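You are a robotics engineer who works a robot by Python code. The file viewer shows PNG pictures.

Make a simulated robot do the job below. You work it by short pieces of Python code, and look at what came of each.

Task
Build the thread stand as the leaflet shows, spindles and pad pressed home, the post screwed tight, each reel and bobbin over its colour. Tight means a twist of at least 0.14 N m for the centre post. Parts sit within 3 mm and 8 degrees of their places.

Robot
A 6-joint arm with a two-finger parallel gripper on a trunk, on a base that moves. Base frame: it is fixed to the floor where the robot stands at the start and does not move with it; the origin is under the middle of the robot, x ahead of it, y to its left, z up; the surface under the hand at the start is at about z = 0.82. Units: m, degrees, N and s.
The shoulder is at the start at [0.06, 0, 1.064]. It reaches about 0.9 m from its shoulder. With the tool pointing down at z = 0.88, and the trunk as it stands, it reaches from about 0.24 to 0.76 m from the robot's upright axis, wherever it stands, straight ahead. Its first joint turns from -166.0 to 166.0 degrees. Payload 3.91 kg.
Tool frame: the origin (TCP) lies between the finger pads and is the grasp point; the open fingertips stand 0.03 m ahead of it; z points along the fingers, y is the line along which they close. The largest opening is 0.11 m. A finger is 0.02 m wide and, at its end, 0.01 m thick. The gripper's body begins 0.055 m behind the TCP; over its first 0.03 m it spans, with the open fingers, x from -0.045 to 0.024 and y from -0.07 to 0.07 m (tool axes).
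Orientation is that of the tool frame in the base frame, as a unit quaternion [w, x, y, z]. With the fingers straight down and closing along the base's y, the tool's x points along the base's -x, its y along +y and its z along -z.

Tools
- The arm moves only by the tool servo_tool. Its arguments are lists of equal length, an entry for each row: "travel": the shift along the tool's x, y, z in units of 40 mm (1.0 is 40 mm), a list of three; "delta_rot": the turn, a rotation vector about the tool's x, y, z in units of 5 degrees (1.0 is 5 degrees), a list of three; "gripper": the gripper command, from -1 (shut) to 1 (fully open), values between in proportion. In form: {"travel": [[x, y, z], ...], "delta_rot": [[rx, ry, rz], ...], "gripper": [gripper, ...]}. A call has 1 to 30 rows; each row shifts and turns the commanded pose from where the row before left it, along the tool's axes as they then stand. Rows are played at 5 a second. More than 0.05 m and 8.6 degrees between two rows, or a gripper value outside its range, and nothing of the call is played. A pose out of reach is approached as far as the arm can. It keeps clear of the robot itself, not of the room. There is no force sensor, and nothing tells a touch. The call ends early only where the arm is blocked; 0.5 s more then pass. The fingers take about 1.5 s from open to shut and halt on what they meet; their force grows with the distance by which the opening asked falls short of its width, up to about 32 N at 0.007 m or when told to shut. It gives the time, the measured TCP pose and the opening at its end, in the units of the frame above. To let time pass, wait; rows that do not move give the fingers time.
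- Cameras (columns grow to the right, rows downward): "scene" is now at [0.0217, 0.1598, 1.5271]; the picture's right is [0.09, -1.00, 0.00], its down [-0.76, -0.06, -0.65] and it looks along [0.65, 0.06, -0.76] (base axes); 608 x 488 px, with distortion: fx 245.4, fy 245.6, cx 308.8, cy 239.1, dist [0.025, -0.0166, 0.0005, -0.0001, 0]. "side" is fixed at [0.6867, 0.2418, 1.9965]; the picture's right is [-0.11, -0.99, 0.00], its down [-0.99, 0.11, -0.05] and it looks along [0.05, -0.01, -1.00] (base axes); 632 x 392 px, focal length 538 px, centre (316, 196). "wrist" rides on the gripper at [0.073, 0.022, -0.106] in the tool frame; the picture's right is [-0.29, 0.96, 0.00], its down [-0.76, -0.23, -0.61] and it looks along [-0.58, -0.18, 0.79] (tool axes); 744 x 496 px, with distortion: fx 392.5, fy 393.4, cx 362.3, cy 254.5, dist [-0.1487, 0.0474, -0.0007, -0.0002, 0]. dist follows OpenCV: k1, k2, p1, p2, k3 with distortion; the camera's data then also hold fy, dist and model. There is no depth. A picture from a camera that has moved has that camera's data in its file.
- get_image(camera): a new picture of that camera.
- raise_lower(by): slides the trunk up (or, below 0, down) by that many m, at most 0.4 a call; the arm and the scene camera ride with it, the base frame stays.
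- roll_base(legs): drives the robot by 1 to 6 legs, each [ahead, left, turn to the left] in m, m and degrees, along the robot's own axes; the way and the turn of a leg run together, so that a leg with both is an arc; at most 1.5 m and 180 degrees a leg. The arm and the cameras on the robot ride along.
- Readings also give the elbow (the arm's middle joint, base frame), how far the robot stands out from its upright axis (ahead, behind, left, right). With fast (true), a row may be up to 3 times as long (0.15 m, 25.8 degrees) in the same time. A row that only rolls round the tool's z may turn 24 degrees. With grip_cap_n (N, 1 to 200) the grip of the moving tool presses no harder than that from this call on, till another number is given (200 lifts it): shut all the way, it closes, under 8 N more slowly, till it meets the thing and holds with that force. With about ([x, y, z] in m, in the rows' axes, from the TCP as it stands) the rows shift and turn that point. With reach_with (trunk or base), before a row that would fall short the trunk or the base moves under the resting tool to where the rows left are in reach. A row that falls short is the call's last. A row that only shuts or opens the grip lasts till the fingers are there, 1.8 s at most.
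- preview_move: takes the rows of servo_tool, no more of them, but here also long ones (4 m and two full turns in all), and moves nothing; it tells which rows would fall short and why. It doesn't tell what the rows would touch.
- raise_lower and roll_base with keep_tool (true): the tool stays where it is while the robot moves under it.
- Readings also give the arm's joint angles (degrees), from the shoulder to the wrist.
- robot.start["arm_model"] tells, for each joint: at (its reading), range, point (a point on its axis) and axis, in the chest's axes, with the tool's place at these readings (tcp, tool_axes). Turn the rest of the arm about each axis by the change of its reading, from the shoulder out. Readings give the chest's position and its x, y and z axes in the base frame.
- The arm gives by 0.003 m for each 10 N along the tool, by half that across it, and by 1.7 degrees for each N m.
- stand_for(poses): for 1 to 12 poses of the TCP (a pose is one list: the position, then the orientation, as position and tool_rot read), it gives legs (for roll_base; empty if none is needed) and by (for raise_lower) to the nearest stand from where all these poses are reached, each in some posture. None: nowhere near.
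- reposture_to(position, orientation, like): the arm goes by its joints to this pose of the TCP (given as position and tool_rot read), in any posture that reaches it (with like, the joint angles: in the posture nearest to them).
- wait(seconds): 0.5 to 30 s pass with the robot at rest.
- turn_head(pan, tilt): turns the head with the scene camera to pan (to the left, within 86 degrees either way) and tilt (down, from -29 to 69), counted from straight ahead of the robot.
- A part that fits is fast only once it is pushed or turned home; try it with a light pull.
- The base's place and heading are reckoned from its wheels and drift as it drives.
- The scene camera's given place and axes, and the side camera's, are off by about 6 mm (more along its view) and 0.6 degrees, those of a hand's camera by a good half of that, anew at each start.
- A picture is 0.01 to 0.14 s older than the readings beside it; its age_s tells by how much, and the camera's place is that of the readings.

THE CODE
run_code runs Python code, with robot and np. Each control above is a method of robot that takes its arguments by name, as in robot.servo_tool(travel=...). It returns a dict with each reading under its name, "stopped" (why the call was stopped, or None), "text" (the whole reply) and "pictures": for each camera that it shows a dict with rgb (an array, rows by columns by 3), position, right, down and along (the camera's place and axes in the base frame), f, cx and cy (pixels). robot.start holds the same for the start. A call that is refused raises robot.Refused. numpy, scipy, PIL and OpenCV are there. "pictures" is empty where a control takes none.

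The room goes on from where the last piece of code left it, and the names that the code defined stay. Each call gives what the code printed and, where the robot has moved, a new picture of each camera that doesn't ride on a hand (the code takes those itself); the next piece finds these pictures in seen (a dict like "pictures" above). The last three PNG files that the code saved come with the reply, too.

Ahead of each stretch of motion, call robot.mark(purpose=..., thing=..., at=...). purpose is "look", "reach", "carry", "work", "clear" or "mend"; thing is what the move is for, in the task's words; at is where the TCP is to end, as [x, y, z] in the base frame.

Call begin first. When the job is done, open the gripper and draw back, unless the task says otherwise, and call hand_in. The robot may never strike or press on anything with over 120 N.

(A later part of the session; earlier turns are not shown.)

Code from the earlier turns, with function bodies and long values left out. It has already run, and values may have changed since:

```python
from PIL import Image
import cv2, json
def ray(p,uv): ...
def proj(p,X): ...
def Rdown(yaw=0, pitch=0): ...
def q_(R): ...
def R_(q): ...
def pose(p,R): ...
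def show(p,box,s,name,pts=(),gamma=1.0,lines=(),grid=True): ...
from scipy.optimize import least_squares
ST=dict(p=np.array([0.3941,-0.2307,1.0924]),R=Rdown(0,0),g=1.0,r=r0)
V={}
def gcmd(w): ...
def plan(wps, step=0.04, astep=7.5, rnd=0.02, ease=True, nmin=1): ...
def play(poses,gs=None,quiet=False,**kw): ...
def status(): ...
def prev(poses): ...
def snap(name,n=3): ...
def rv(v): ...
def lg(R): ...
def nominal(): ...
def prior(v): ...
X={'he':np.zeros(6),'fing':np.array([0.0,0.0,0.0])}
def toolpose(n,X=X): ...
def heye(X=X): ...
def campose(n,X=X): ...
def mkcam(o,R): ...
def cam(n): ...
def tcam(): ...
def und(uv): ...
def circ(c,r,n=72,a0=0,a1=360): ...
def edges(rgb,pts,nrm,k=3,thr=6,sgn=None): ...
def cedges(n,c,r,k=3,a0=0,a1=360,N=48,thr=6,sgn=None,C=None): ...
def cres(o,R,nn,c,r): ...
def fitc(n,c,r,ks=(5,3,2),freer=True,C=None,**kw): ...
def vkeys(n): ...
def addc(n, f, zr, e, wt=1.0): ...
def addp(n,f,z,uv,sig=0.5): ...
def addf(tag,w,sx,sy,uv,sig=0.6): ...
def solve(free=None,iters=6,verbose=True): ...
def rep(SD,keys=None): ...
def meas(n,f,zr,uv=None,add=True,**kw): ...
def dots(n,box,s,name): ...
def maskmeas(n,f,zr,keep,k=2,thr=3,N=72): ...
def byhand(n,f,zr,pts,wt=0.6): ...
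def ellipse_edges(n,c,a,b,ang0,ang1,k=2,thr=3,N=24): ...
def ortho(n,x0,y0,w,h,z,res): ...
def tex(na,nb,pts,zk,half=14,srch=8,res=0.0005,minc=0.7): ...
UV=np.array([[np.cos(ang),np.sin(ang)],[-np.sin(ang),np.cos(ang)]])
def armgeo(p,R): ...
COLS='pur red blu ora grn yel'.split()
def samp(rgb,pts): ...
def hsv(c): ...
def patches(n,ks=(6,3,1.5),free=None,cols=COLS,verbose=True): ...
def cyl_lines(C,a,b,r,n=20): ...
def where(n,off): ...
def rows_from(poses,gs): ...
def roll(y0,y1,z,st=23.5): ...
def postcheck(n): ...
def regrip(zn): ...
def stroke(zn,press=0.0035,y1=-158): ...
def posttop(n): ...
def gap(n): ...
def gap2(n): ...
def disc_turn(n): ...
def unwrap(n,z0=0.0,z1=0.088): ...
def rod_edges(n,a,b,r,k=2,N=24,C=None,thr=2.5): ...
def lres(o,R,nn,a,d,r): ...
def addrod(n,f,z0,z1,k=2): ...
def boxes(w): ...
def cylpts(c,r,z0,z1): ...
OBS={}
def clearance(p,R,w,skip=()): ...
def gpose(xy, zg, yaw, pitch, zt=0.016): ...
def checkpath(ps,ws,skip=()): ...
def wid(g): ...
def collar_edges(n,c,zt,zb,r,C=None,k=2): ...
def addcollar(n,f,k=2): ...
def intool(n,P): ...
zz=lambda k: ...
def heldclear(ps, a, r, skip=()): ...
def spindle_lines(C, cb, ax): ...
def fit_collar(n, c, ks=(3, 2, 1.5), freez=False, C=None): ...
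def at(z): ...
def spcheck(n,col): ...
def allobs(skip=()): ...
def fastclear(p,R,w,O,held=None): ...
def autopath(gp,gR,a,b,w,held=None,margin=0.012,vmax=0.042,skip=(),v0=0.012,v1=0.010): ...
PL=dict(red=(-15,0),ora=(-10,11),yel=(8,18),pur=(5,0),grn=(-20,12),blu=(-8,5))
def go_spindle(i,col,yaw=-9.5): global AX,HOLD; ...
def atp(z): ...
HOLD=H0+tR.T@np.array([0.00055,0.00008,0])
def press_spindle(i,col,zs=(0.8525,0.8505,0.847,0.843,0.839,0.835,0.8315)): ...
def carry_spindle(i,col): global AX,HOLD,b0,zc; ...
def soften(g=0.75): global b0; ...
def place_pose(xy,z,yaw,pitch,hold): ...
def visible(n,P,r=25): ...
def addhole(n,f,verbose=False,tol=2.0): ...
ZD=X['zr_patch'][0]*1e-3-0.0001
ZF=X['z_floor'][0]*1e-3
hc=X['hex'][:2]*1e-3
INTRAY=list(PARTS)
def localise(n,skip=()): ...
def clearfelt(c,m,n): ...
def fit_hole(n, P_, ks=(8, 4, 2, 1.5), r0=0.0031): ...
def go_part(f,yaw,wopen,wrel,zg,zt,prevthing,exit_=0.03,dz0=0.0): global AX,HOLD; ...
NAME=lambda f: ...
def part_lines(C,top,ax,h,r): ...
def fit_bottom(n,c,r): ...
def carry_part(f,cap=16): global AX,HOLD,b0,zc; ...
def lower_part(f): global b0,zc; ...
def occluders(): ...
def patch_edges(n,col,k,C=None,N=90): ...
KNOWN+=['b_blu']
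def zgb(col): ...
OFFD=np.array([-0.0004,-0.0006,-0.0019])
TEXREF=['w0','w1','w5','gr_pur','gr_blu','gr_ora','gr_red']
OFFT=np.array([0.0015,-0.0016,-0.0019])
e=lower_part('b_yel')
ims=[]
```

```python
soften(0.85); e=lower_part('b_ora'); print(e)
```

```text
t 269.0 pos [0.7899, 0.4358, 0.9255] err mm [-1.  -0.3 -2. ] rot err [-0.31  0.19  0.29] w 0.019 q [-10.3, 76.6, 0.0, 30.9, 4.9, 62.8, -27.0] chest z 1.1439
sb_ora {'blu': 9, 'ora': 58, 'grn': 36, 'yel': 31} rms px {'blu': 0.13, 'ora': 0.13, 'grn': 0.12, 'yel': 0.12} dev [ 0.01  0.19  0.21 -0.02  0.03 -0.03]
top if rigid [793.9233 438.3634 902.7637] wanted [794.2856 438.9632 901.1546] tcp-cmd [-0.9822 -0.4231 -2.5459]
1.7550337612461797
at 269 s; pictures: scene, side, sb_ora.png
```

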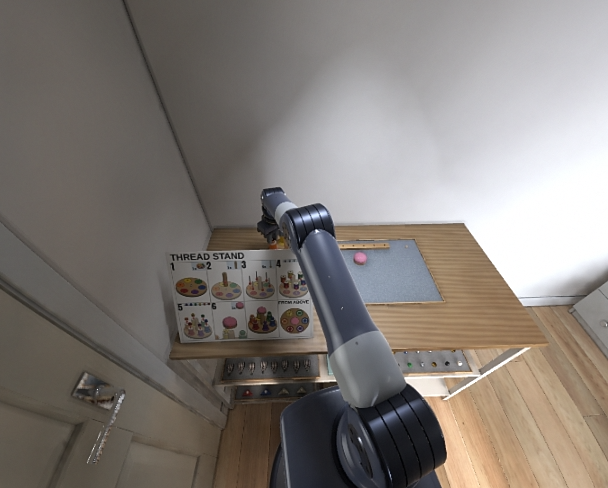

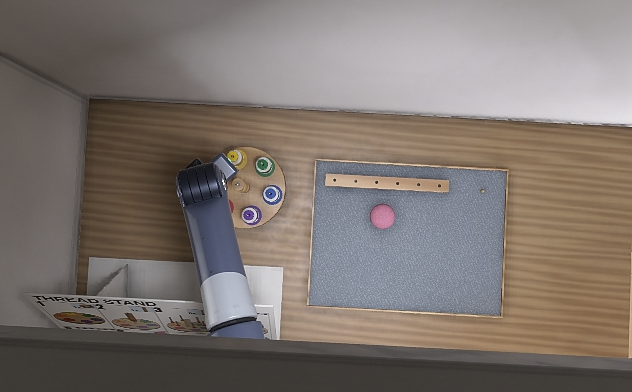

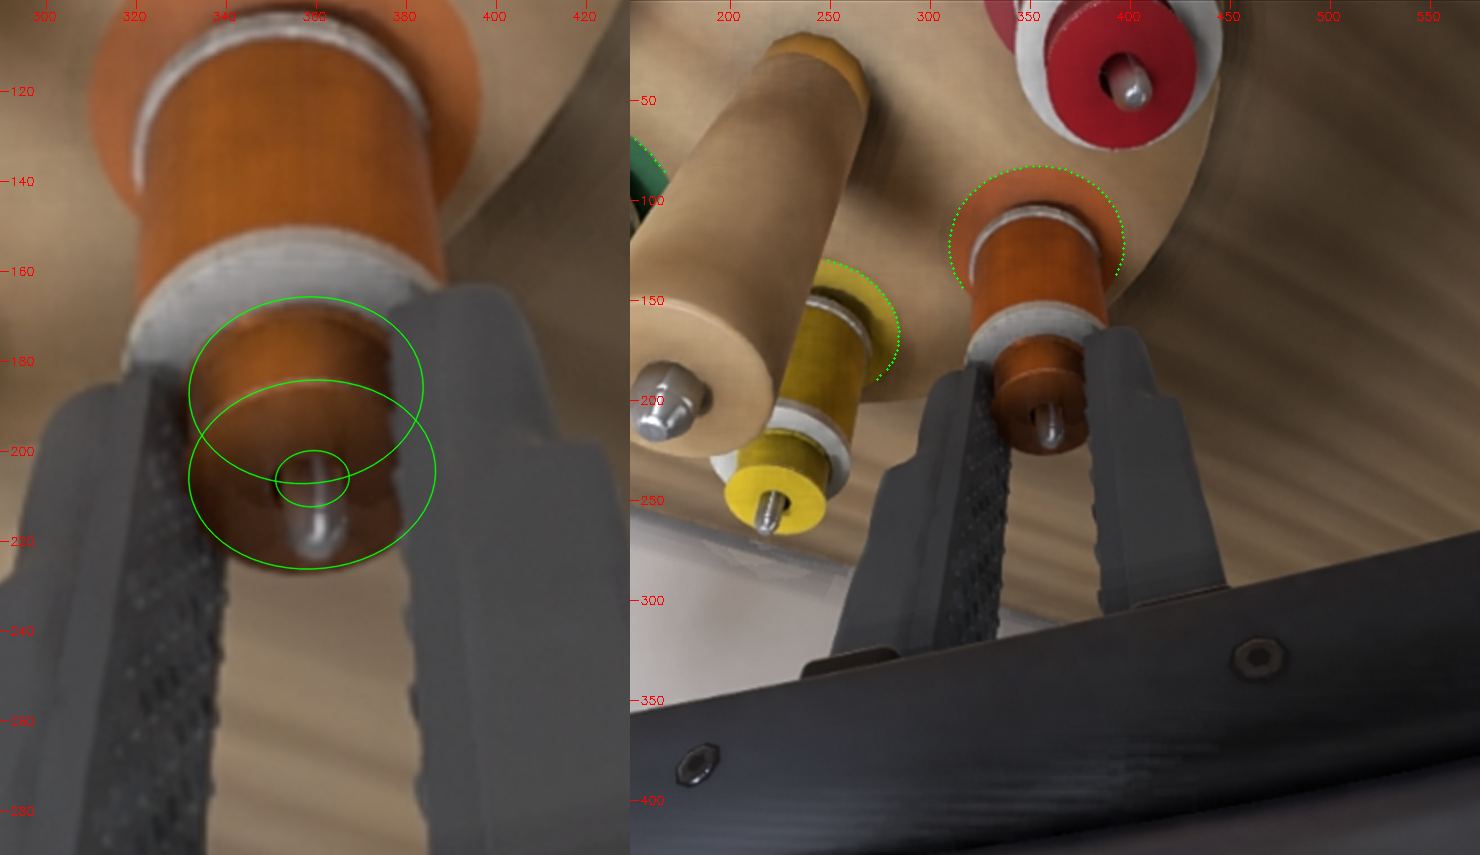

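```python
P=np.r_[X['pad']*1e-3,ZF]
ims=[];vs=[]
for n in V:
    if n.startswith(('g','c','p','w','a')):
        try: C=cam(n)
        except Exception as e: continue
        d=P+[0,0,0.012]-C['position']
        if d@C['along']<0.05: continue
        uv=proj(C,(P+[0,0,0.012])[None])[0]
        if 40<uv[0]<704 and 40<uv[1]<380 and np.linalg.norm(d)<0.33:
            vs.append(n); print(n,uv.round(),np.linalg.norm(d).round(3),np.degrees(np.arcsin(-d[2]/np.linalg.norm(d))).round(),np.degrees(np.arctan2(-d[1],-d[0])).round())
print(vs)
```

```text
a1 [87. 80.] 0.217 54.0 80.0
gr_grn [132. 243.] 0.218 38.0 104.0
cr_grn [132. 243.] 0.218 38.0 104.0
gr_yel [139. 296.] 0.262 29.0 143.0
cr_yel [139. 295.] 0.262 29.0 143.0
gr_pur [595. 173.] 0.194 50.0 -153.0
cr_pur [595. 173.] 0.194 50.0 -153.0
gr_blu [446. 343.] 0.254 35.0 171.0
cr_blu [447. 343.] 0.254 35.0 171.0
gb_pur [599. 352.] 0.241 31.0 -134.0
cb_pur [599. 351.] 0.241 31.0 -134.0
gb_yel [675. 261.] 0.263 23.0 -177.0
cb_yel [677. 261.] 0.263 23.0 -177.0
['a1', 'gr_grn', 'cr_grn', 'gr_yel', 'cr_yel', 'gr_pur', 'cr_pur', 'gr_blu', 'cr_blu', 'gb_pur', 'cb_pur', 'gb_yel', 'cb_yel']
at 269 s; pictures: none, as the robot has not moved
```

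```python
def padlines(C,P,r=0.025,h=0.010):
    return [proj(C,circ(P,r,72,0,359.9)),proj(C,circ(P+[0,0,h],r,72,0,359.9))]
ims=[]
for n in ('w1','a1','gr_grn','gr_yel','gr_pur','gr_blu'):
    C=cam(n); uv=proj(C,(P+[0,0,0.012])[None])[0]
    ims.append(show(V[n],(uv[0]-70,uv[1]-70,uv[0]-70+140,uv[1]-70+140),3.6,None,lines=padlines(C,P),gamma=0.8)[:500,:500])
Image.fromarray(np.vstack([np.hstack(ims[:3]),np.hstack(ims[3:])])).save('padv.png')
ims=[]
for n in ('w1','a1','gr_grn','gr_yel','gr_pur','gr_blu'):
    C=cam(n); uv=proj(C,(P+[0,0,0.012])[None])[0]
    ims.append(show(V[n],(uv[0]-70,uv[1]-70,uv[0]-70+140,uv[1]-70+140),3.6,None,gamma=0.8)[:500,:500])
Image.fromarray(np.vstack([np.hstack(ims[:3]),np.hstack(ims[3:])])).save('padv2.png')
```

```text
at 269 s; pictures: padv.png, padv2.png
```

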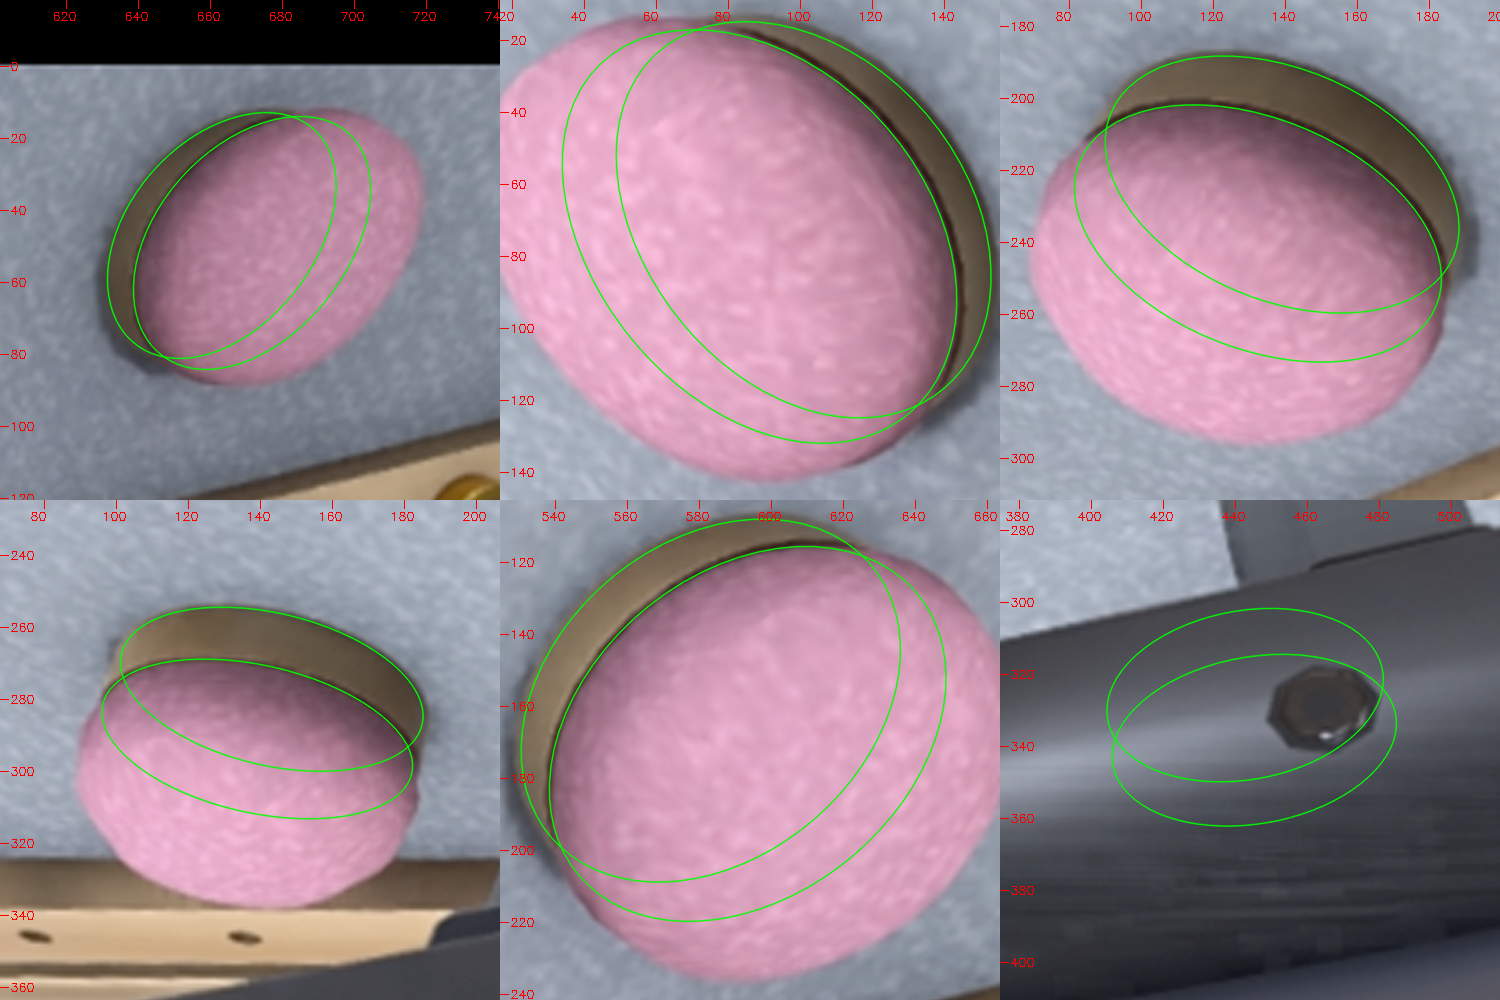

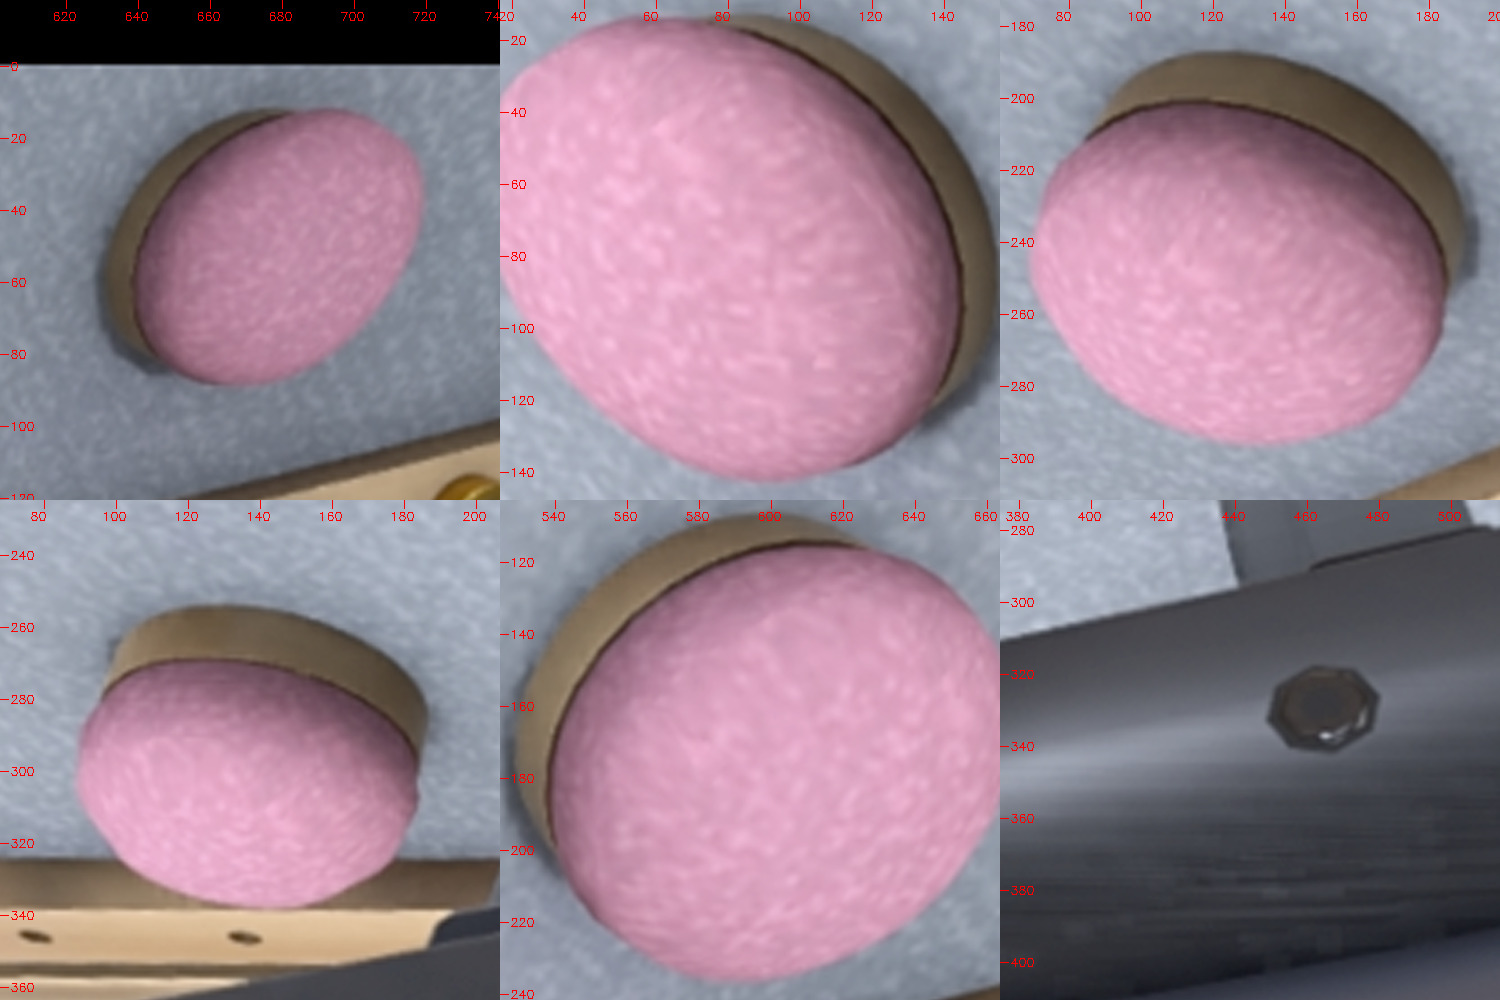

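```python
VS=['w1','a1','gr_grn','gr_yel','gr_pur']
def pinkedge(n,C,c):
    rgb=V[n]['rgb'].astype(np.float32); f=cv2.GaussianBlur((rgb[...,0]-rgb[...,1])/(rgb.sum(2)+30)+0*(rgb[...,2]),(0,0),0.7)
    u0=proj(C,(c)[None])[0]; out=[]
    from scipy.ndimage import map_coordinates as mc
    for a in np.radians(np.arange(0,360,6)):
        d=np.array([np.cos(a),np.sin(a)]); s=np.arange(0,130,0.25); q=u0+s[:,None]*d
        ok=(q[:,0]>1)&(q[:,0]<742)&(q[:,1]>1)&(q[:,1]<494); q=q[ok]; s=s[ok]
        v=mc(f,[q[:,1],q[:,0]],order=1); i=np.argmax(v<0.02)
        if v[i]>=0.02 or i+16>=len(v) or i<20: continue
        if v[i+8:i+16].mean()>-0.005: continue
        # the pink must lead straight to the felt
        b=mc(rgb[...,2]-rgb[...,1],[q[:,1],q[:,0]],order=1)
        if b[max(0,i-24):i].min()<5: continue
        lvl=(v[i-20:i-12].mean()+v[i+8:i+16].mean())/2; j=i-20+np.argmax(v[i-20:]<lvl)
        out.append(q[j])
    return np.array(out)
def ellres(C,e,c,a,b):
    v=ray(C,e); o=np.array(C['position'])-c; S=np.array([1/a,1/a,1/b]); vv=v*S; oo=o*S; vv/=np.linalg.norm(vv,axis=1)[:,None]
    return (np.linalg.norm(np.cross(vv,oo),axis=1)-1)*a*1e3
E={n:pinkedge(n,cam(n),P+[0,0,0.018]) for n in VS}; print({n:len(E[n]) for n in VS})
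s=least_squares(lambda x:np.concatenate([ellres(cam(n),E[n],x[:3]*1e-3,x[3]*1e-3,x[4]*1e-3) for n in VS]),[*X['pad'],ZF*1e3+15,26,14],loss='cauchy',f_scale=0.3)
print(s.x,s.x[2]-ZF*1e3,np.sqrt(np.mean(s.fun**2)))
for n in VS:
    C=cam(n); d=C['position'][:2]-P[:2]; a=np.degrees(np.arctan2(d[1],d[0]))
    print(n,fit_bottom(n,P,0.026), fitc(n,P,0.026,ks=(3,1.5),a0=a-80,a1=a+80,N=40,thr=2.5)[:2])
ims=[]
for n in VS+['w1']:
    C=cam(n); uv=proj(C,(P+[0,0,0.012])[None])[0]
    ims.append(show(V[n],(uv[0]-70,uv[1]-70,uv[0]-70+140,uv[1]-70+140),3.6,None,pts=[E[n]],lines=padlines(C,np.r_[s.x[:2]*1e-3,ZF],0.026),gamma=0.8)[:500,:500])
Image.fromarray(np.vstack([np.hstack(ims[:3]),np.hstack(ims[3:])])).save('padv.png')
```

```text
{'w1': 36, 'a1': 39, 'gr_grn': 37, 'gr_yel': 14, 'gr_pur': 38}
[675.7618  95.4407 844.1589  26.7627  19.7536] 16.391714263990252 0.20620942378869095
w1 (array([0.6766, 0.0934, 0.8278]), 0.38, 18) (array([0.6778, 0.0954, 0.8278]), np.float64(0.027723740191056022))
a1 (array([0.6757, 0.0952, 0.8278]), 0.18, 27) (array([0.6757, 0.0953, 0.8278]), np.float64(0.025914318774420658))
gr_grn (array([0.6758, 0.0952, 0.8278]), 0.19, 28) (array([0.6757, 0.0954, 0.8278]), np.float64(0.025814883520652237))
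gr_yel (array([0.6759, 0.0953, 0.8278]), 0.25, 30) (array([0.6756, 0.0955, 0.8278]), np.float64(0.02568805758306182))
gr_pur (array([0.6759, 0.0955, 0.8278]), 0.18, 27) (array([0.6757, 0.0954, 0.8278]), np.float64(0.025826775327131363))
at 269 s; pictures: padv.png
```

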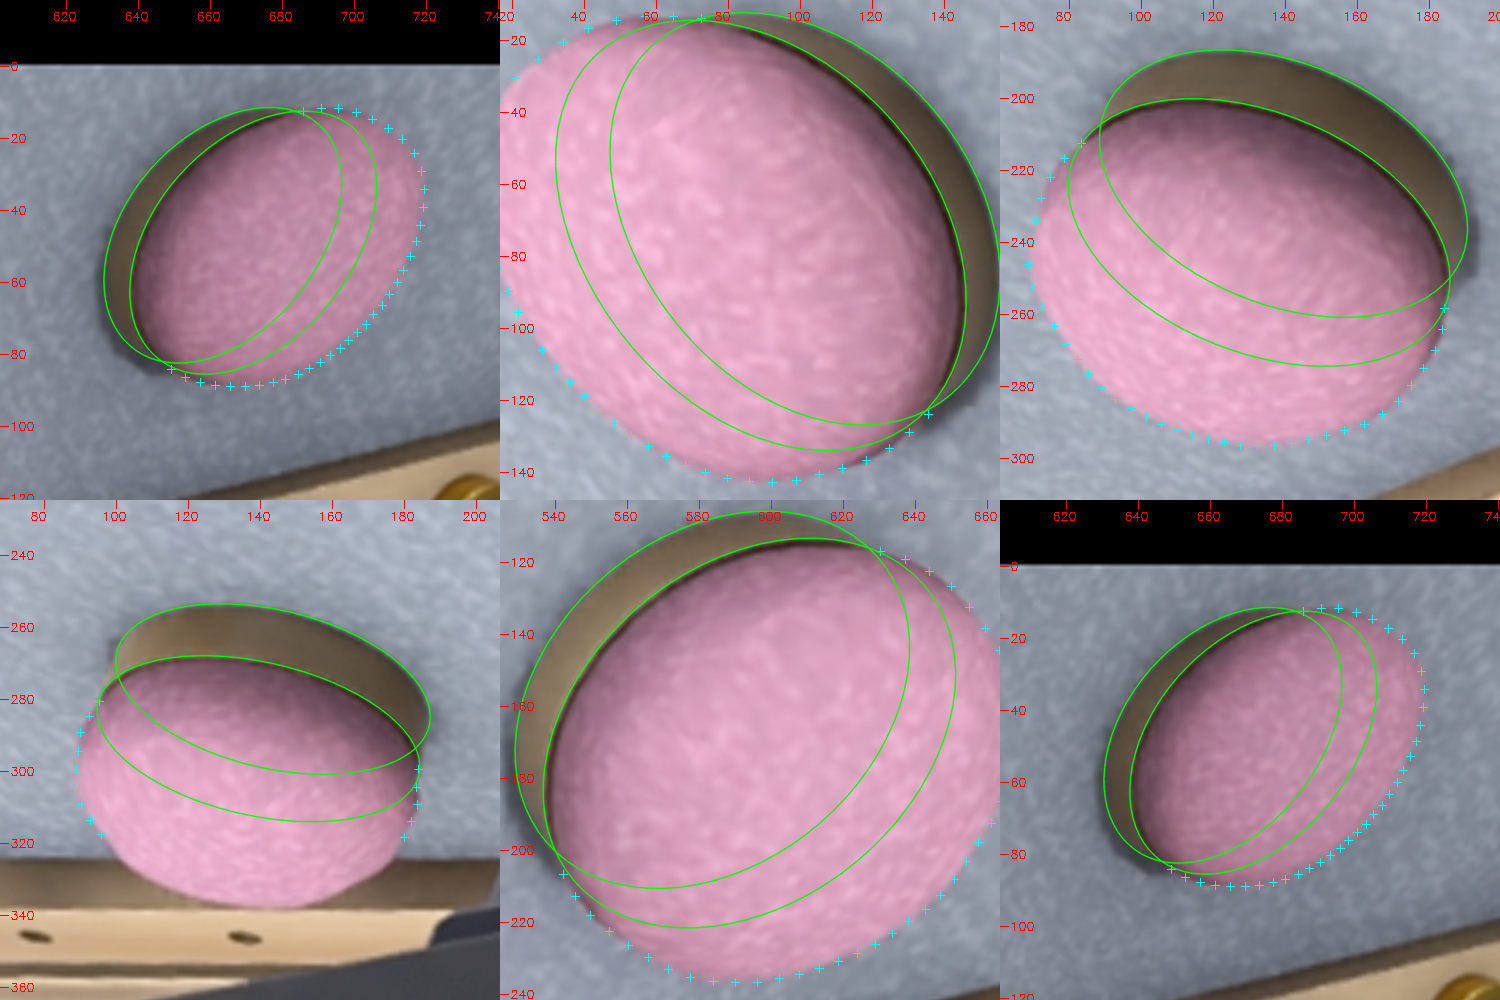

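```python
X['pad']=np.array([675.75,95.35]); P=np.r_[X['pad']*1e-3,ZF]
OBS['pad']=np.vstack([cylpts(P[:2],0.0265,ZF,ZF+0.024),cylpts(P[:2],0.018,ZF+0.024,ZF+0.036)])
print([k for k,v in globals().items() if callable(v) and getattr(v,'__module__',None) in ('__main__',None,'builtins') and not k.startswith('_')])
print(X['hc'],{c:X['h_'+c] for c in COLS},PL)
for yaw in (-30,-20,-10,0,10,20):
    gp,gR=gpose(P[:2],ZF+0.003,yaw,0,0.03)
    hp=np.r_[X['hc']*1e-3,ZD+0.1002+0.033]
    print(yaw,gp,clearance(gp,gR,0.068),armgeo(gp,gR),clearance(hp,gR,0.068,('post',)),armgeo(hp,gR),armgeo(hp+[0,0,0.05],gR))
print(INTRAY,KNOWN,TEXREF)
print([k for k in X if not k.startswith('v:')])
```

```text
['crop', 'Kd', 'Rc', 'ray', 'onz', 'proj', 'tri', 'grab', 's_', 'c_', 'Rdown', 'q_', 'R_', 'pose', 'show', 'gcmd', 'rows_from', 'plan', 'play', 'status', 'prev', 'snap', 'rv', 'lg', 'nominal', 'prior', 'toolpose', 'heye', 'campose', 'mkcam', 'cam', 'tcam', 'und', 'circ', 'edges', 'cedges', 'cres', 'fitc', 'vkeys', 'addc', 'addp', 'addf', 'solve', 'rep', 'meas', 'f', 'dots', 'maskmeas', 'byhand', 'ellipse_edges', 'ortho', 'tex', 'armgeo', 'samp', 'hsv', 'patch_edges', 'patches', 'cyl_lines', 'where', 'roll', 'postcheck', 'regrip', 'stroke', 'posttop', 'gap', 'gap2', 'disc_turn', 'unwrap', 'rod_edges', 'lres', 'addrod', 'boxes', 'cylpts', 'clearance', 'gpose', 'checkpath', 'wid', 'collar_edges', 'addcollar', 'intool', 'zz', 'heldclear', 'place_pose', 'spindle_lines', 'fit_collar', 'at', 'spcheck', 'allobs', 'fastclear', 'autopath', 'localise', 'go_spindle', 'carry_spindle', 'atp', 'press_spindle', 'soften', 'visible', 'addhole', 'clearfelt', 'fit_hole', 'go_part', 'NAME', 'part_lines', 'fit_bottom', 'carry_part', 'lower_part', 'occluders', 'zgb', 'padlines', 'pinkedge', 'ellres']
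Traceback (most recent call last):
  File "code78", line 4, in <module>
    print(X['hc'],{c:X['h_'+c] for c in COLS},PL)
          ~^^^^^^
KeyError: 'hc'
at 269 s; pictures: none, as the robot has not moved
```

```python
print(hc,{c:X['h_'+c] for c in COLS},PL)
print({k:np.round(X[k],2) for k in X if not k.startswith('v:')})
for yaw in (-30,-20,-10,0,10,20):
    gp,gR=gpose(P[:2],ZF+0.003,yaw,0,0.03)
    hp=np.r_[hc[:2],ZD+0.1002+0.033]
    print(yaw,gp,clearance(gp,gR,0.068),armgeo(gp,gR),clearance(hp,gR,0.068,('post',)),armgeo(hp,gR),armgeo(hp+[0,0,0.05],gR))
print(INTRAY,KNOWN,TEXREF)
```

```text
[0.7714 0.3814] {'pur': array([710.08  , 372.4254]), 'red': array([732.9549, 430.0287]), 'blu': array([748.5067, 323.7846]), 'ora': array([794.2856, 438.9632]), 'grn': array([809.8099, 332.7477]), 'yel': array([832.6603, 390.3474])} {'red': (-22, 4), 'ora': (35, 11), 'yel': (8, 16), 'pur': (8, 0), 'grn': (-24, 10), 'blu': (8, 2)}
{'he': array([-1.43,  1.53,  1.14, -0.1 , -0.09,  0.07]), 'fing': array([-0.31,  0.86, -0.39]), 'zr_reel': array([867.37,  15.68]), 'zr_rhole': array([869.74,   3.09]), 'zr_post': array([927.28,  12.27]), 'zr_col': array([847.61,   6.88]), 'z_tip': array([908.4]), 'zr_bob': array([837.89,  10.32]), 'r_red': array([ 650.52, -116.3 ]), 'r_pur': array([629.1 ,   2.06]), 'r_ora': array([495.66, -40.82]), 'r_blu': array([544.66,  95.31]), 'post': array([ 705.58, -126.72]), 's6': array([726.83, -34.23]), 's5': array([734.44,  10.07]), 's4': array([742.06,  54.35]), 's3': array([749.66,  98.67]), 'b_grn': array([588.6 , -77.56]), 'b_pur': array([606.24, -44.25]), 'b_red': array([641.36, -65.31]), 'b_yel': array([513.69,  10.27]), 'zr_pbot': array([828.4 ,  12.13]), 'z_floor': array([827.77]), 'ph0': array([-0.89, -3.25, -0.2 ,  0.01,  0.01, -0.11]), 's2':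 array([757.27, 143.06]), 's1': array([764.92, 187.44]), 'r_grn': array([711.96, 206.63]), 'zr_patch': array([839.75,  21.37]), 'zr_hole': array([839.22,   2.8 ]), 'h_pur': array([710.08, 372.43]), 'h_red': array([732.95, 430.03]), 'h_blu': array([748.51, 323.78]), 'h_ora': array([794.29, 438.96]), 'h_grn': array([809.81, 332.75]), 'h_yel': array([832.66, 390.35]), 'hex': array([771.38, 381.38,  61.97,   8.32]), 'r_rod': array([2.5]), 'zr_colb': array([839.78,   6.92]), 'r_yel': array([598.49, 232.6 ]), 'b_ora': array([491.93, 105.88]), 'b_blu': array([568.52, -34.4 ]), 'pad': array([675.75,  95.35]), 'zr_bhole': array([839.26,   3.18])}
-30 [0.6757 0.0953 0.8608] (0.0075, 'pad', 4) (np.float64(0.606), 0.142) (0.0356, 'p_ora', 4) (np.float64(0.668), 0.076) (np.float64(0.672), 0.106)
-20 [0.6757 0.0953 0.8608] (0.0076, 'pad', 4) (np.float64(0.606), 0.142) (0.0358, 'p_ora', 4) (np.float64(0.668), 0.076) (np.float64(0.672), 0.106)
-10 [0.6757 0.0953 0.8608] (0.0076, 'pad', 4) (np.float64(0.606), 0.142) (0.0354, 'p_ora', 4) (np.float64(0.668), 0.076) (np.float64(0.672), 0.106)
0 [0.6757 0.0953 0.8608] (0.0075, 'pad', 4) (np.float64(0.606), 0.142) (0.0363, 'p_ora', 4) (np.float64(0.668), 0.076) (np.float64(0.672), 0.106)
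10 [0.6757 0.0953 0.8608] (0.0076, 'pad', 4) (np.float64(0.606), 0.142) (0.038, 'p_grn', 7) (np.float64(0.668), 0.076) (np.float64(0.672), 0.106)
20 [0.6757 0.0953 0.8608] (0.0076, 'pad', 4) (np.float64(0.606), 0.142) (0.0358, 'p_red', 4) (np.float64(0.668), 0.076) (np.float64(0.672), 0.106)
[] ['r_pur', 'r_red', 'r_ora', 'r_grn', 'b_pur', 'b_red', 'b_grn', 'b_yel', 'b_blu'] ['w0', 'w1', 'w5', 'gr_pur', 'gr_blu', 'gr_ora', 'gr_red']
at 269 s; pictures: none, as the robot has not moved
```

```python
gp,gR=gpose(P[:2],ZF+0.0032,-10,0,0.03); gp=gp-OFFT
p0=ST['p']+[0,0,-0.0008]; old=ST['p']; ST['p']=p0
try:
    ps=autopath(gp,gR,0.025,0.03,0.070)
finally: ST['p']=old
ws=np.interp(np.arange(len(ps)),[3,8],[0.032,0.070])
for (p,R),w in zip(ps,ws): print(p.round(4),round(w,3),clearance(p+OFFD,R,w),armgeo(p,R))
```

```text
path 0.454 h 0.08 0.06 0 rows 14 end clear 0.0132 0.0132 goal (0.0073, 'pad', 7) (np.float64(0.604), 0.142)
[0.7909 0.4361 0.9386] 0.032 (0.0075, 'ob_ora', 4) (np.float64(0.659), 0.053)
[0.7902 0.4338 0.9619] 0.032 (0.0234, 'p_ora', 4) (np.float64(0.658), 0.07)
[0.7807 0.4065 0.9806] 0.032 (0.0081, 'post', 7) (np.float64(0.648), 0.089)
[0.7674 0.3676 0.9856] 0.032 (0.0068, 'post', 4) (np.float64(0.634), 0.099)
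[0.7539 0.3285 0.984 ] 0.04 (0.0191, 'post', 4) (np.float64(0.622), 0.102)
[0.7405 0.2895 0.979 ] 0.047 (0.0389, 'p_blu', 4) (np.float64(0.611), 0.104)
[0.7272 0.251  0.9714] 0.055 (0.0462, 'p_blu', 4) (np.float64(0.604), 0.108)
[0.7141 0.2129 0.9615] 0.062 (0.0694, 'ob_blu', 4) (np.float64(0.598), 0.116)
[0.7013 0.1755 0.9492] 0.07 (0.0561, 'pad', 7) (np.float64(0.596), 0.127)
[0.6888 0.1392 0.9334] 0.07 (0.0372, 'pad', 7) (np.float64(0.596), 0.14)
[0.6787 0.1098 0.9144] 0.07 (0.0189, 'pad', 7) (np.float64(0.598), 0.15)
[0.6742 0.097  0.8915] 0.07 (0.0112, 'pad', 7) (np.float64(0.601), 0.151)
[0.6742 0.097  0.8727] 0.07 (0.0079, 'pad', 7) (np.float64(0.603), 0.145)
[0.6742 0.097  0.8629] 0.07 (0.0079, 'pad', 7) (np.float64(0.604), 0.142)
at 269 s; pictures: none, as the robot has not moved
```

```python
ST['p']=p0
try:
    ps=autopath(gp,gR,0.045,0.032,0.055,margin=0.018)
finally: ST['p']=old
ws=np.interp(np.arange(len(ps)),[3,8],[0.032,0.070])
prevp=p0
for (p,R),w in zip(ps,ws): print(p.round(4),round(w,3),clearance(p+OFFD,R,w),clearance((p+prevp)/2+OFFD,R,w),armgeo(p,R)); prevp=p
```

```text
path 0.472 h 0.08 0.025 -0.02 rows 15 end clear 0.0192 0.0083 goal (0.0, 'pad', 7) (np.float64(0.604), 0.142)
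[0.7909 0.4361 0.938 ] 0.032 (0.0071, 'ob_ora', 4) (0.0049, 'ob_ora', 4) (np.float64(0.659), 0.053)
[0.7909 0.4361 0.9606] 0.032 (0.0227, 'p_ora', 4) (0.015, 'p_ora', 4) (np.float64(0.659), 0.068)
[0.7849 0.4262 0.9899] 0.032 (0.0252, 'post', 7) (0.0242, 'post', 7) (np.float64(0.654), 0.092)
[0.7663 0.3926 0.9971] 0.032 (0.0158, 'post', 7) (0.0144, 'post', 7) (np.float64(0.634), 0.105)
[0.749  0.3572 0.9943] 0.04 (0.0216, 'post', 4) (0.0235, 'post', 7) (np.float64(0.617), 0.108)
[0.7334 0.3216 0.9876] 0.047 (0.0359, 'post', 4) (0.0271, 'post', 4) (np.float64(0.602), 0.105)
[0.7195 0.2858 0.9784] 0.055 (0.0444, 'p_blu', 4) (0.0461, 'p_blu', 4) (np.float64(0.591), 0.102)
[0.7071 0.25   0.9674] 0.062 (0.052, 'ob_blu', 4) (0.0448, 'p_blu', 4) (np.float64(0.584), 0.104)
[0.6963 0.2141 0.9549] 0.07 (0.071, 'ob_blu', 4) (0.0578, 'ob_blu', 4) (np.float64(0.58), 0.111)
[0.6872 0.1783 0.941 ] 0.07 (0.0482, 'pad', 7) (0.0634, 'pad', 7) (np.float64(0.581), 0.121)
[0.68   0.1428 0.9253] 0.07 (0.0291, 'pad', 7) (0.0369, 'pad', 7) (np.float64(0.586), 0.135)
[0.6755 0.1124 0.9092] 0.07 (0.0134, 'pad', 7) (0.0214, 'pad', 7) (np.float64(0.594), 0.147)
[0.6742 0.097  0.8901] 0.07 (0.0102, 'pad', 7) (0.0096, 'pad', 7) (np.float64(0.601), 0.15)
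[0.6742 0.097  0.8723] 0.07 (0.0079, 'pad', 7) (0.0079, 'pad', 7) (np.float64(0.603), 0.145)
[0.6742 0.097  0.8629] 0.07 (0.0079, 'pad', 7) (0.0079, 'pad', 7) (np.float64(0.604), 0.142)
at 269 s; pictures: none, as the robot has not moved
```

```python
ST['p']=p0
try:
    ps=autopath(gp,gR,0.045,0.045,0.055,margin=0.018)
finally: ST['p']=old
ws=np.interp(np.arange(len(ps)),[3,8],[0.032,0.070]); prevp=p0; cl=[]
for (p,R),w in zip(ps,ws): cl.append(min(clearance(p+OFFD,R,w)[0],clearance((p+prevp)/2+OFFD,R,w)[0])); prevp=p
print(cl); assert min(cl[2:-4])>0.012
robot.mark(purpose='clear',thing='orange bobbin',at=(ST['p']+[0,0,0.045]).tolist())
play([(p0,ST['R'])]*2,[ST['g'],gcmd(0.032)],quiet=True)
robot.mark(purpose='reach',thing='pad',at=gp.tolist())
play(ps,[gcmd(w) for w in ws])
n='gpad'; snap(n); localise(n)
C=cam(n); c,rms,k=fit_bottom(n,P,0.0258); print('pad',c*1e3,rms,k,'in tool',intool(n,c)*1e3,intool(n,P)*1e3)
show(V[n],(130,0,630,400),2.4,n+'.png',lines=padlines(C,P,0.0258),gamma=0.8);
```

```text
path 0.479 h 0.08 0.025 0 rows 15 end clear 0.0192 0.0163 goal (0.0, 'pad', 7) (np.float64(0.604), 0.142)
[0.0049, 0.0152, 0.0248, 0.0173, 0.019, 0.0221, 0.0427, 0.0434, 0.0609, 0.0511, 0.0355, 0.022, 0.0105, 0.0079, 0.0079]
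t 273.7 pos [0.6747, 0.0948, 0.8609] err mm [ 0.4 -2.1 -2. ] rot err [0.   0.   0.24] w 0.0703 q [19.5, 72.8, 0.0, 51.3, 0.0, 55.8, -10.1] chest z 1.1438
gpad ['tex|w0|gpad', 'tex|w1|gpad', 'tex|w5|gpad', 'tex|gr_pur|gpad', 'tex|gr_blu|gpad', 'tex|gr_ora|gpad'] [] dev [ 0.55  0.2  -0.6   0.03  0.07  0.03] sd [0.02 0.01 0.02 0.01 0.02 0.01] tcp-cmd [ 1.15 -1.7  -2.17]
pad [675.6594  95.4656 827.7672] 0.19 30 in tool [-0.2587  0.2286 32.9312] [-0.3675  0.1299 32.9309]
at 274 s; pictures: scene, side, gpad.png
```

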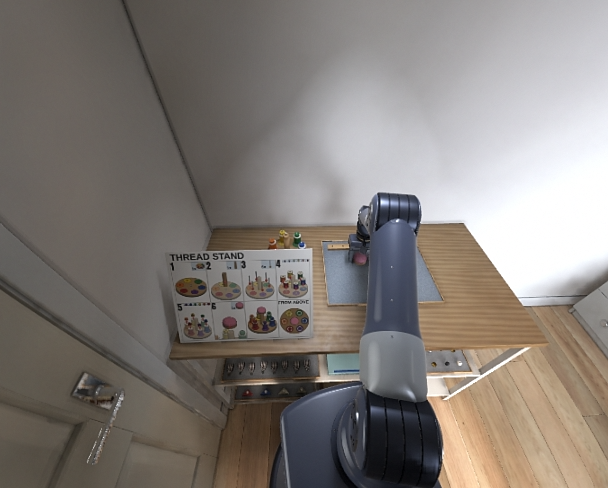

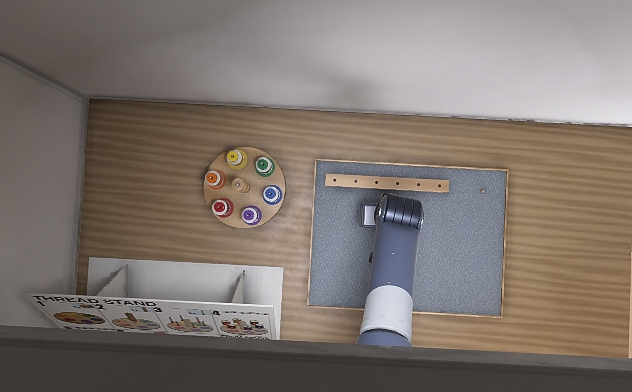

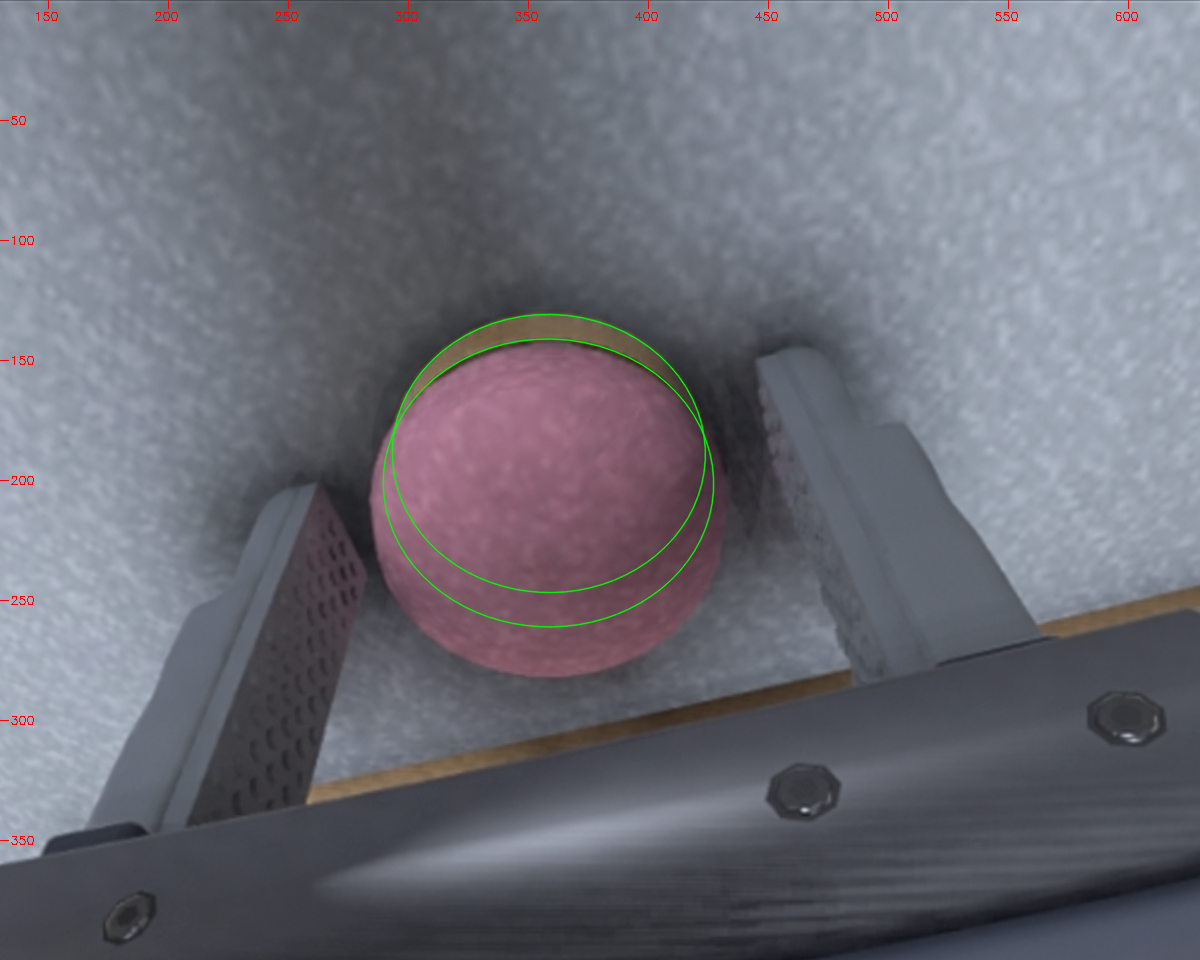

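```python
play([(ST['p'],ST['R'])],-1,grip_cap_n=200)
n='cpad'; snap(n); localise(n)
C=cam(n); c,rms,k=fit_bottom(n,P,0.0258); print('pad',c*1e3,rms,k,'in tool',intool(n,c)*1e3)
HOLD=intool(n,c); AX=toolpose(n)[1].T@np.array([0,0,-1.]); print(AX)
show(V[n],(230,80,500,320),4,n+'.png',lines=padlines(C,c,0.0258),gamma=0.8);
```

```text
t 275.0 pos [0.6748, 0.0952, 0.8607] err mm [ 0.5 -1.7 -2.2] rot err [-0.01 -0.11  0.24] w 0.052 q [19.4, 72.8, 0.0, 51.4, 0.0, 55.6, -10.0] chest z 1.1438
cpad ['tex|w0|cpad', 'tex|w1|cpad', 'tex|w5|cpad', 'tex|gr_pur|cpad', 'tex|gr_blu|cpad', 'tex|gr_ora|cpad'] [] dev [ 0.28  0.04 -0.06 -0.03 -0.    0.07] sd [0.02 0.01 0.02 0.01 0.02 0.01] tcp-cmd [ 1.26 -1.16 -2.39]
pad [676.1637  95.6197 827.7672] 0.25 28 in tool [-0.6359 -0.0453 32.7085]
[0.0011 0.0004 1.    ]
at 275 s; pictures: scene, side, cpad.png
```

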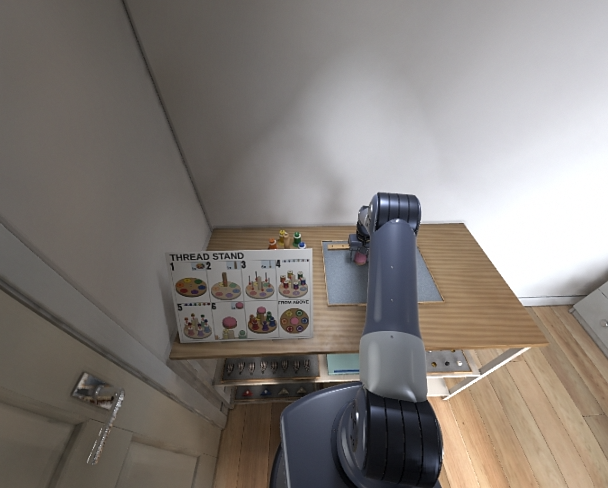

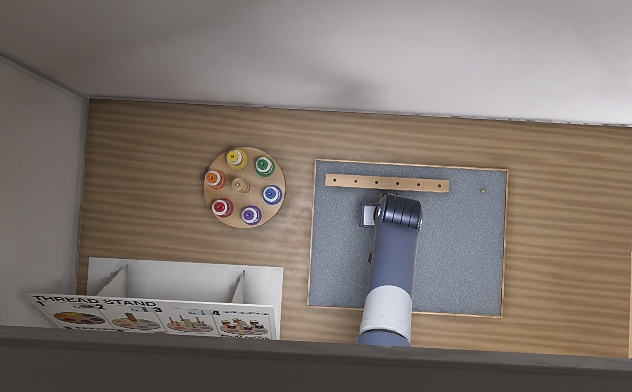

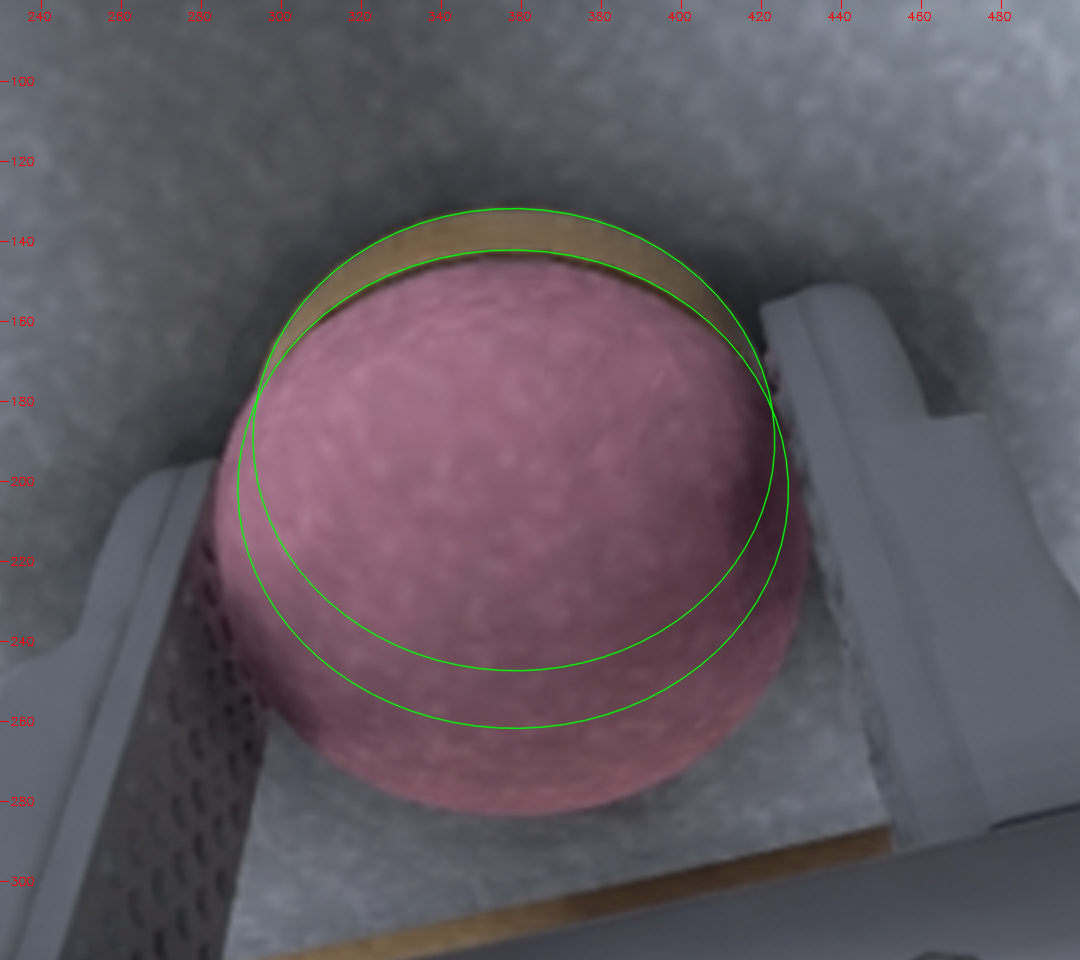

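```python
del OBS['pad']
ZP=ZD+0.1002; ZPIN=0.9477
hp,hR=place_pose(hc,ZPIN+0.0052,12,0,HOLD)
ps=autopath(hp,hR,0.015,0.008,0.052,[(HOLD-0.036*AX,AX,0.036,0.027)],margin=0.016,v0=0.008)
for p,R in ps: print(p.round(4),round(fastclear(p+OFFD,R,0.052,allobs()[0],[(HOLD-0.036*AX,AX,0.036,0.027)]),4),armgeo(p,R))
print(OBS['post'][:,2].max())
```

```text
path 0.358 h 0.025 0.04 0 rows 12 end clear 0.0172 0.0146 goal (0.0218, 'post', 7) (np.float64(0.668), 0.085)
[0.6742 0.097  0.8707] 1 (np.float64(0.603), 0.144)
[0.6767 0.1041 0.8875] 1 (np.float64(0.601), 0.144)
[0.6851 0.1288 0.9049] 1 (np.float64(0.6), 0.134)
[0.6968 0.1633 0.9244] 0.1094 (np.float64(0.602), 0.12)
[0.7088 0.1985 0.9422] 0.0802 (np.float64(0.607), 0.11)
[0.721  0.2343 0.9588] 0.0525 (np.float64(0.615), 0.104)
[0.7333 0.2705 0.9742] 0.0358 (np.float64(0.625), 0.102)
[0.7458 0.3073 0.9881] 0.0336 (np.float64(0.638), 0.104)
[0.757  0.3404 0.9983] 0.0196 (np.float64(0.651), 0.104)
[0.7658 0.366  1.0029] 0.0201 (np.float64(0.662), 0.101)
[0.7711 0.3817 0.9973] 0.0146 (np.float64(0.669), 0.091)
[0.7712 0.3819 0.9875] 0.0047 (np.float64(0.668), 0.085)
0.9481545900305418
at 275 s; pictures: none, as the robot has not moved
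```

```python
robot.mark(purpose='carry',thing='pad',at=(hp-[0,0,0.013]).tolist())
play(ps); n='hpad'; snap(n)
_occ0=occluders
def occluders():
    c=ST['p']+OFFD
    return _occ0()+[(c[:2],0.029,c[2]-0.035,c[2]+0.002)]
SD=patches(n); print(SD['v:'+n].round(2))
w=where(n,HOLD); print('bottom',w*1e3,'post',hc*1e3,'tcp-cmd',(toolpose(n)[0]-ST['p'])*1e3,'axis',toolpose(n)[1]@AX)
print(fit_bottom(n,w,0.0258))
dots(n,(100,0,640,400),2.4,n+'.png');
```

```text
t 278.5 pos [0.77, 0.3817, 0.9846] err mm [-1.2 -0.2 -2.9] rot err [-0.37  0.19  0.06] w 0.052 q [-7.4, 73.1, 0.0, 26.8, -0.3, 80.2, -4.8] chest z 1.1426
hpad {'pur': 15, 'red': 45, 'blu': 58, 'ora': 45, 'grn': 30} rms px {'pur': 0.11, 'red': 0.09, 'blu': 0.1, 'ora': 0.13, 'grn': 0.1} dev [ 0.07  0.08  0.1   0.04 -0.02 -0.03]
[0.22 0.2  0.15 0.08 0.09 0.03]
bottom [770.5923 381.0083 952.4832] post [771.3831 381.3828] tcp-cmd [-1.0896 -0.8044 -2.315 ] axis [-0.0042 -0.0051 -1.    ]
(array([0.7706, 0.3811, 0.9525]), 0.37, 27)
at 279 s; pictures: scene, side, hpad.png
```

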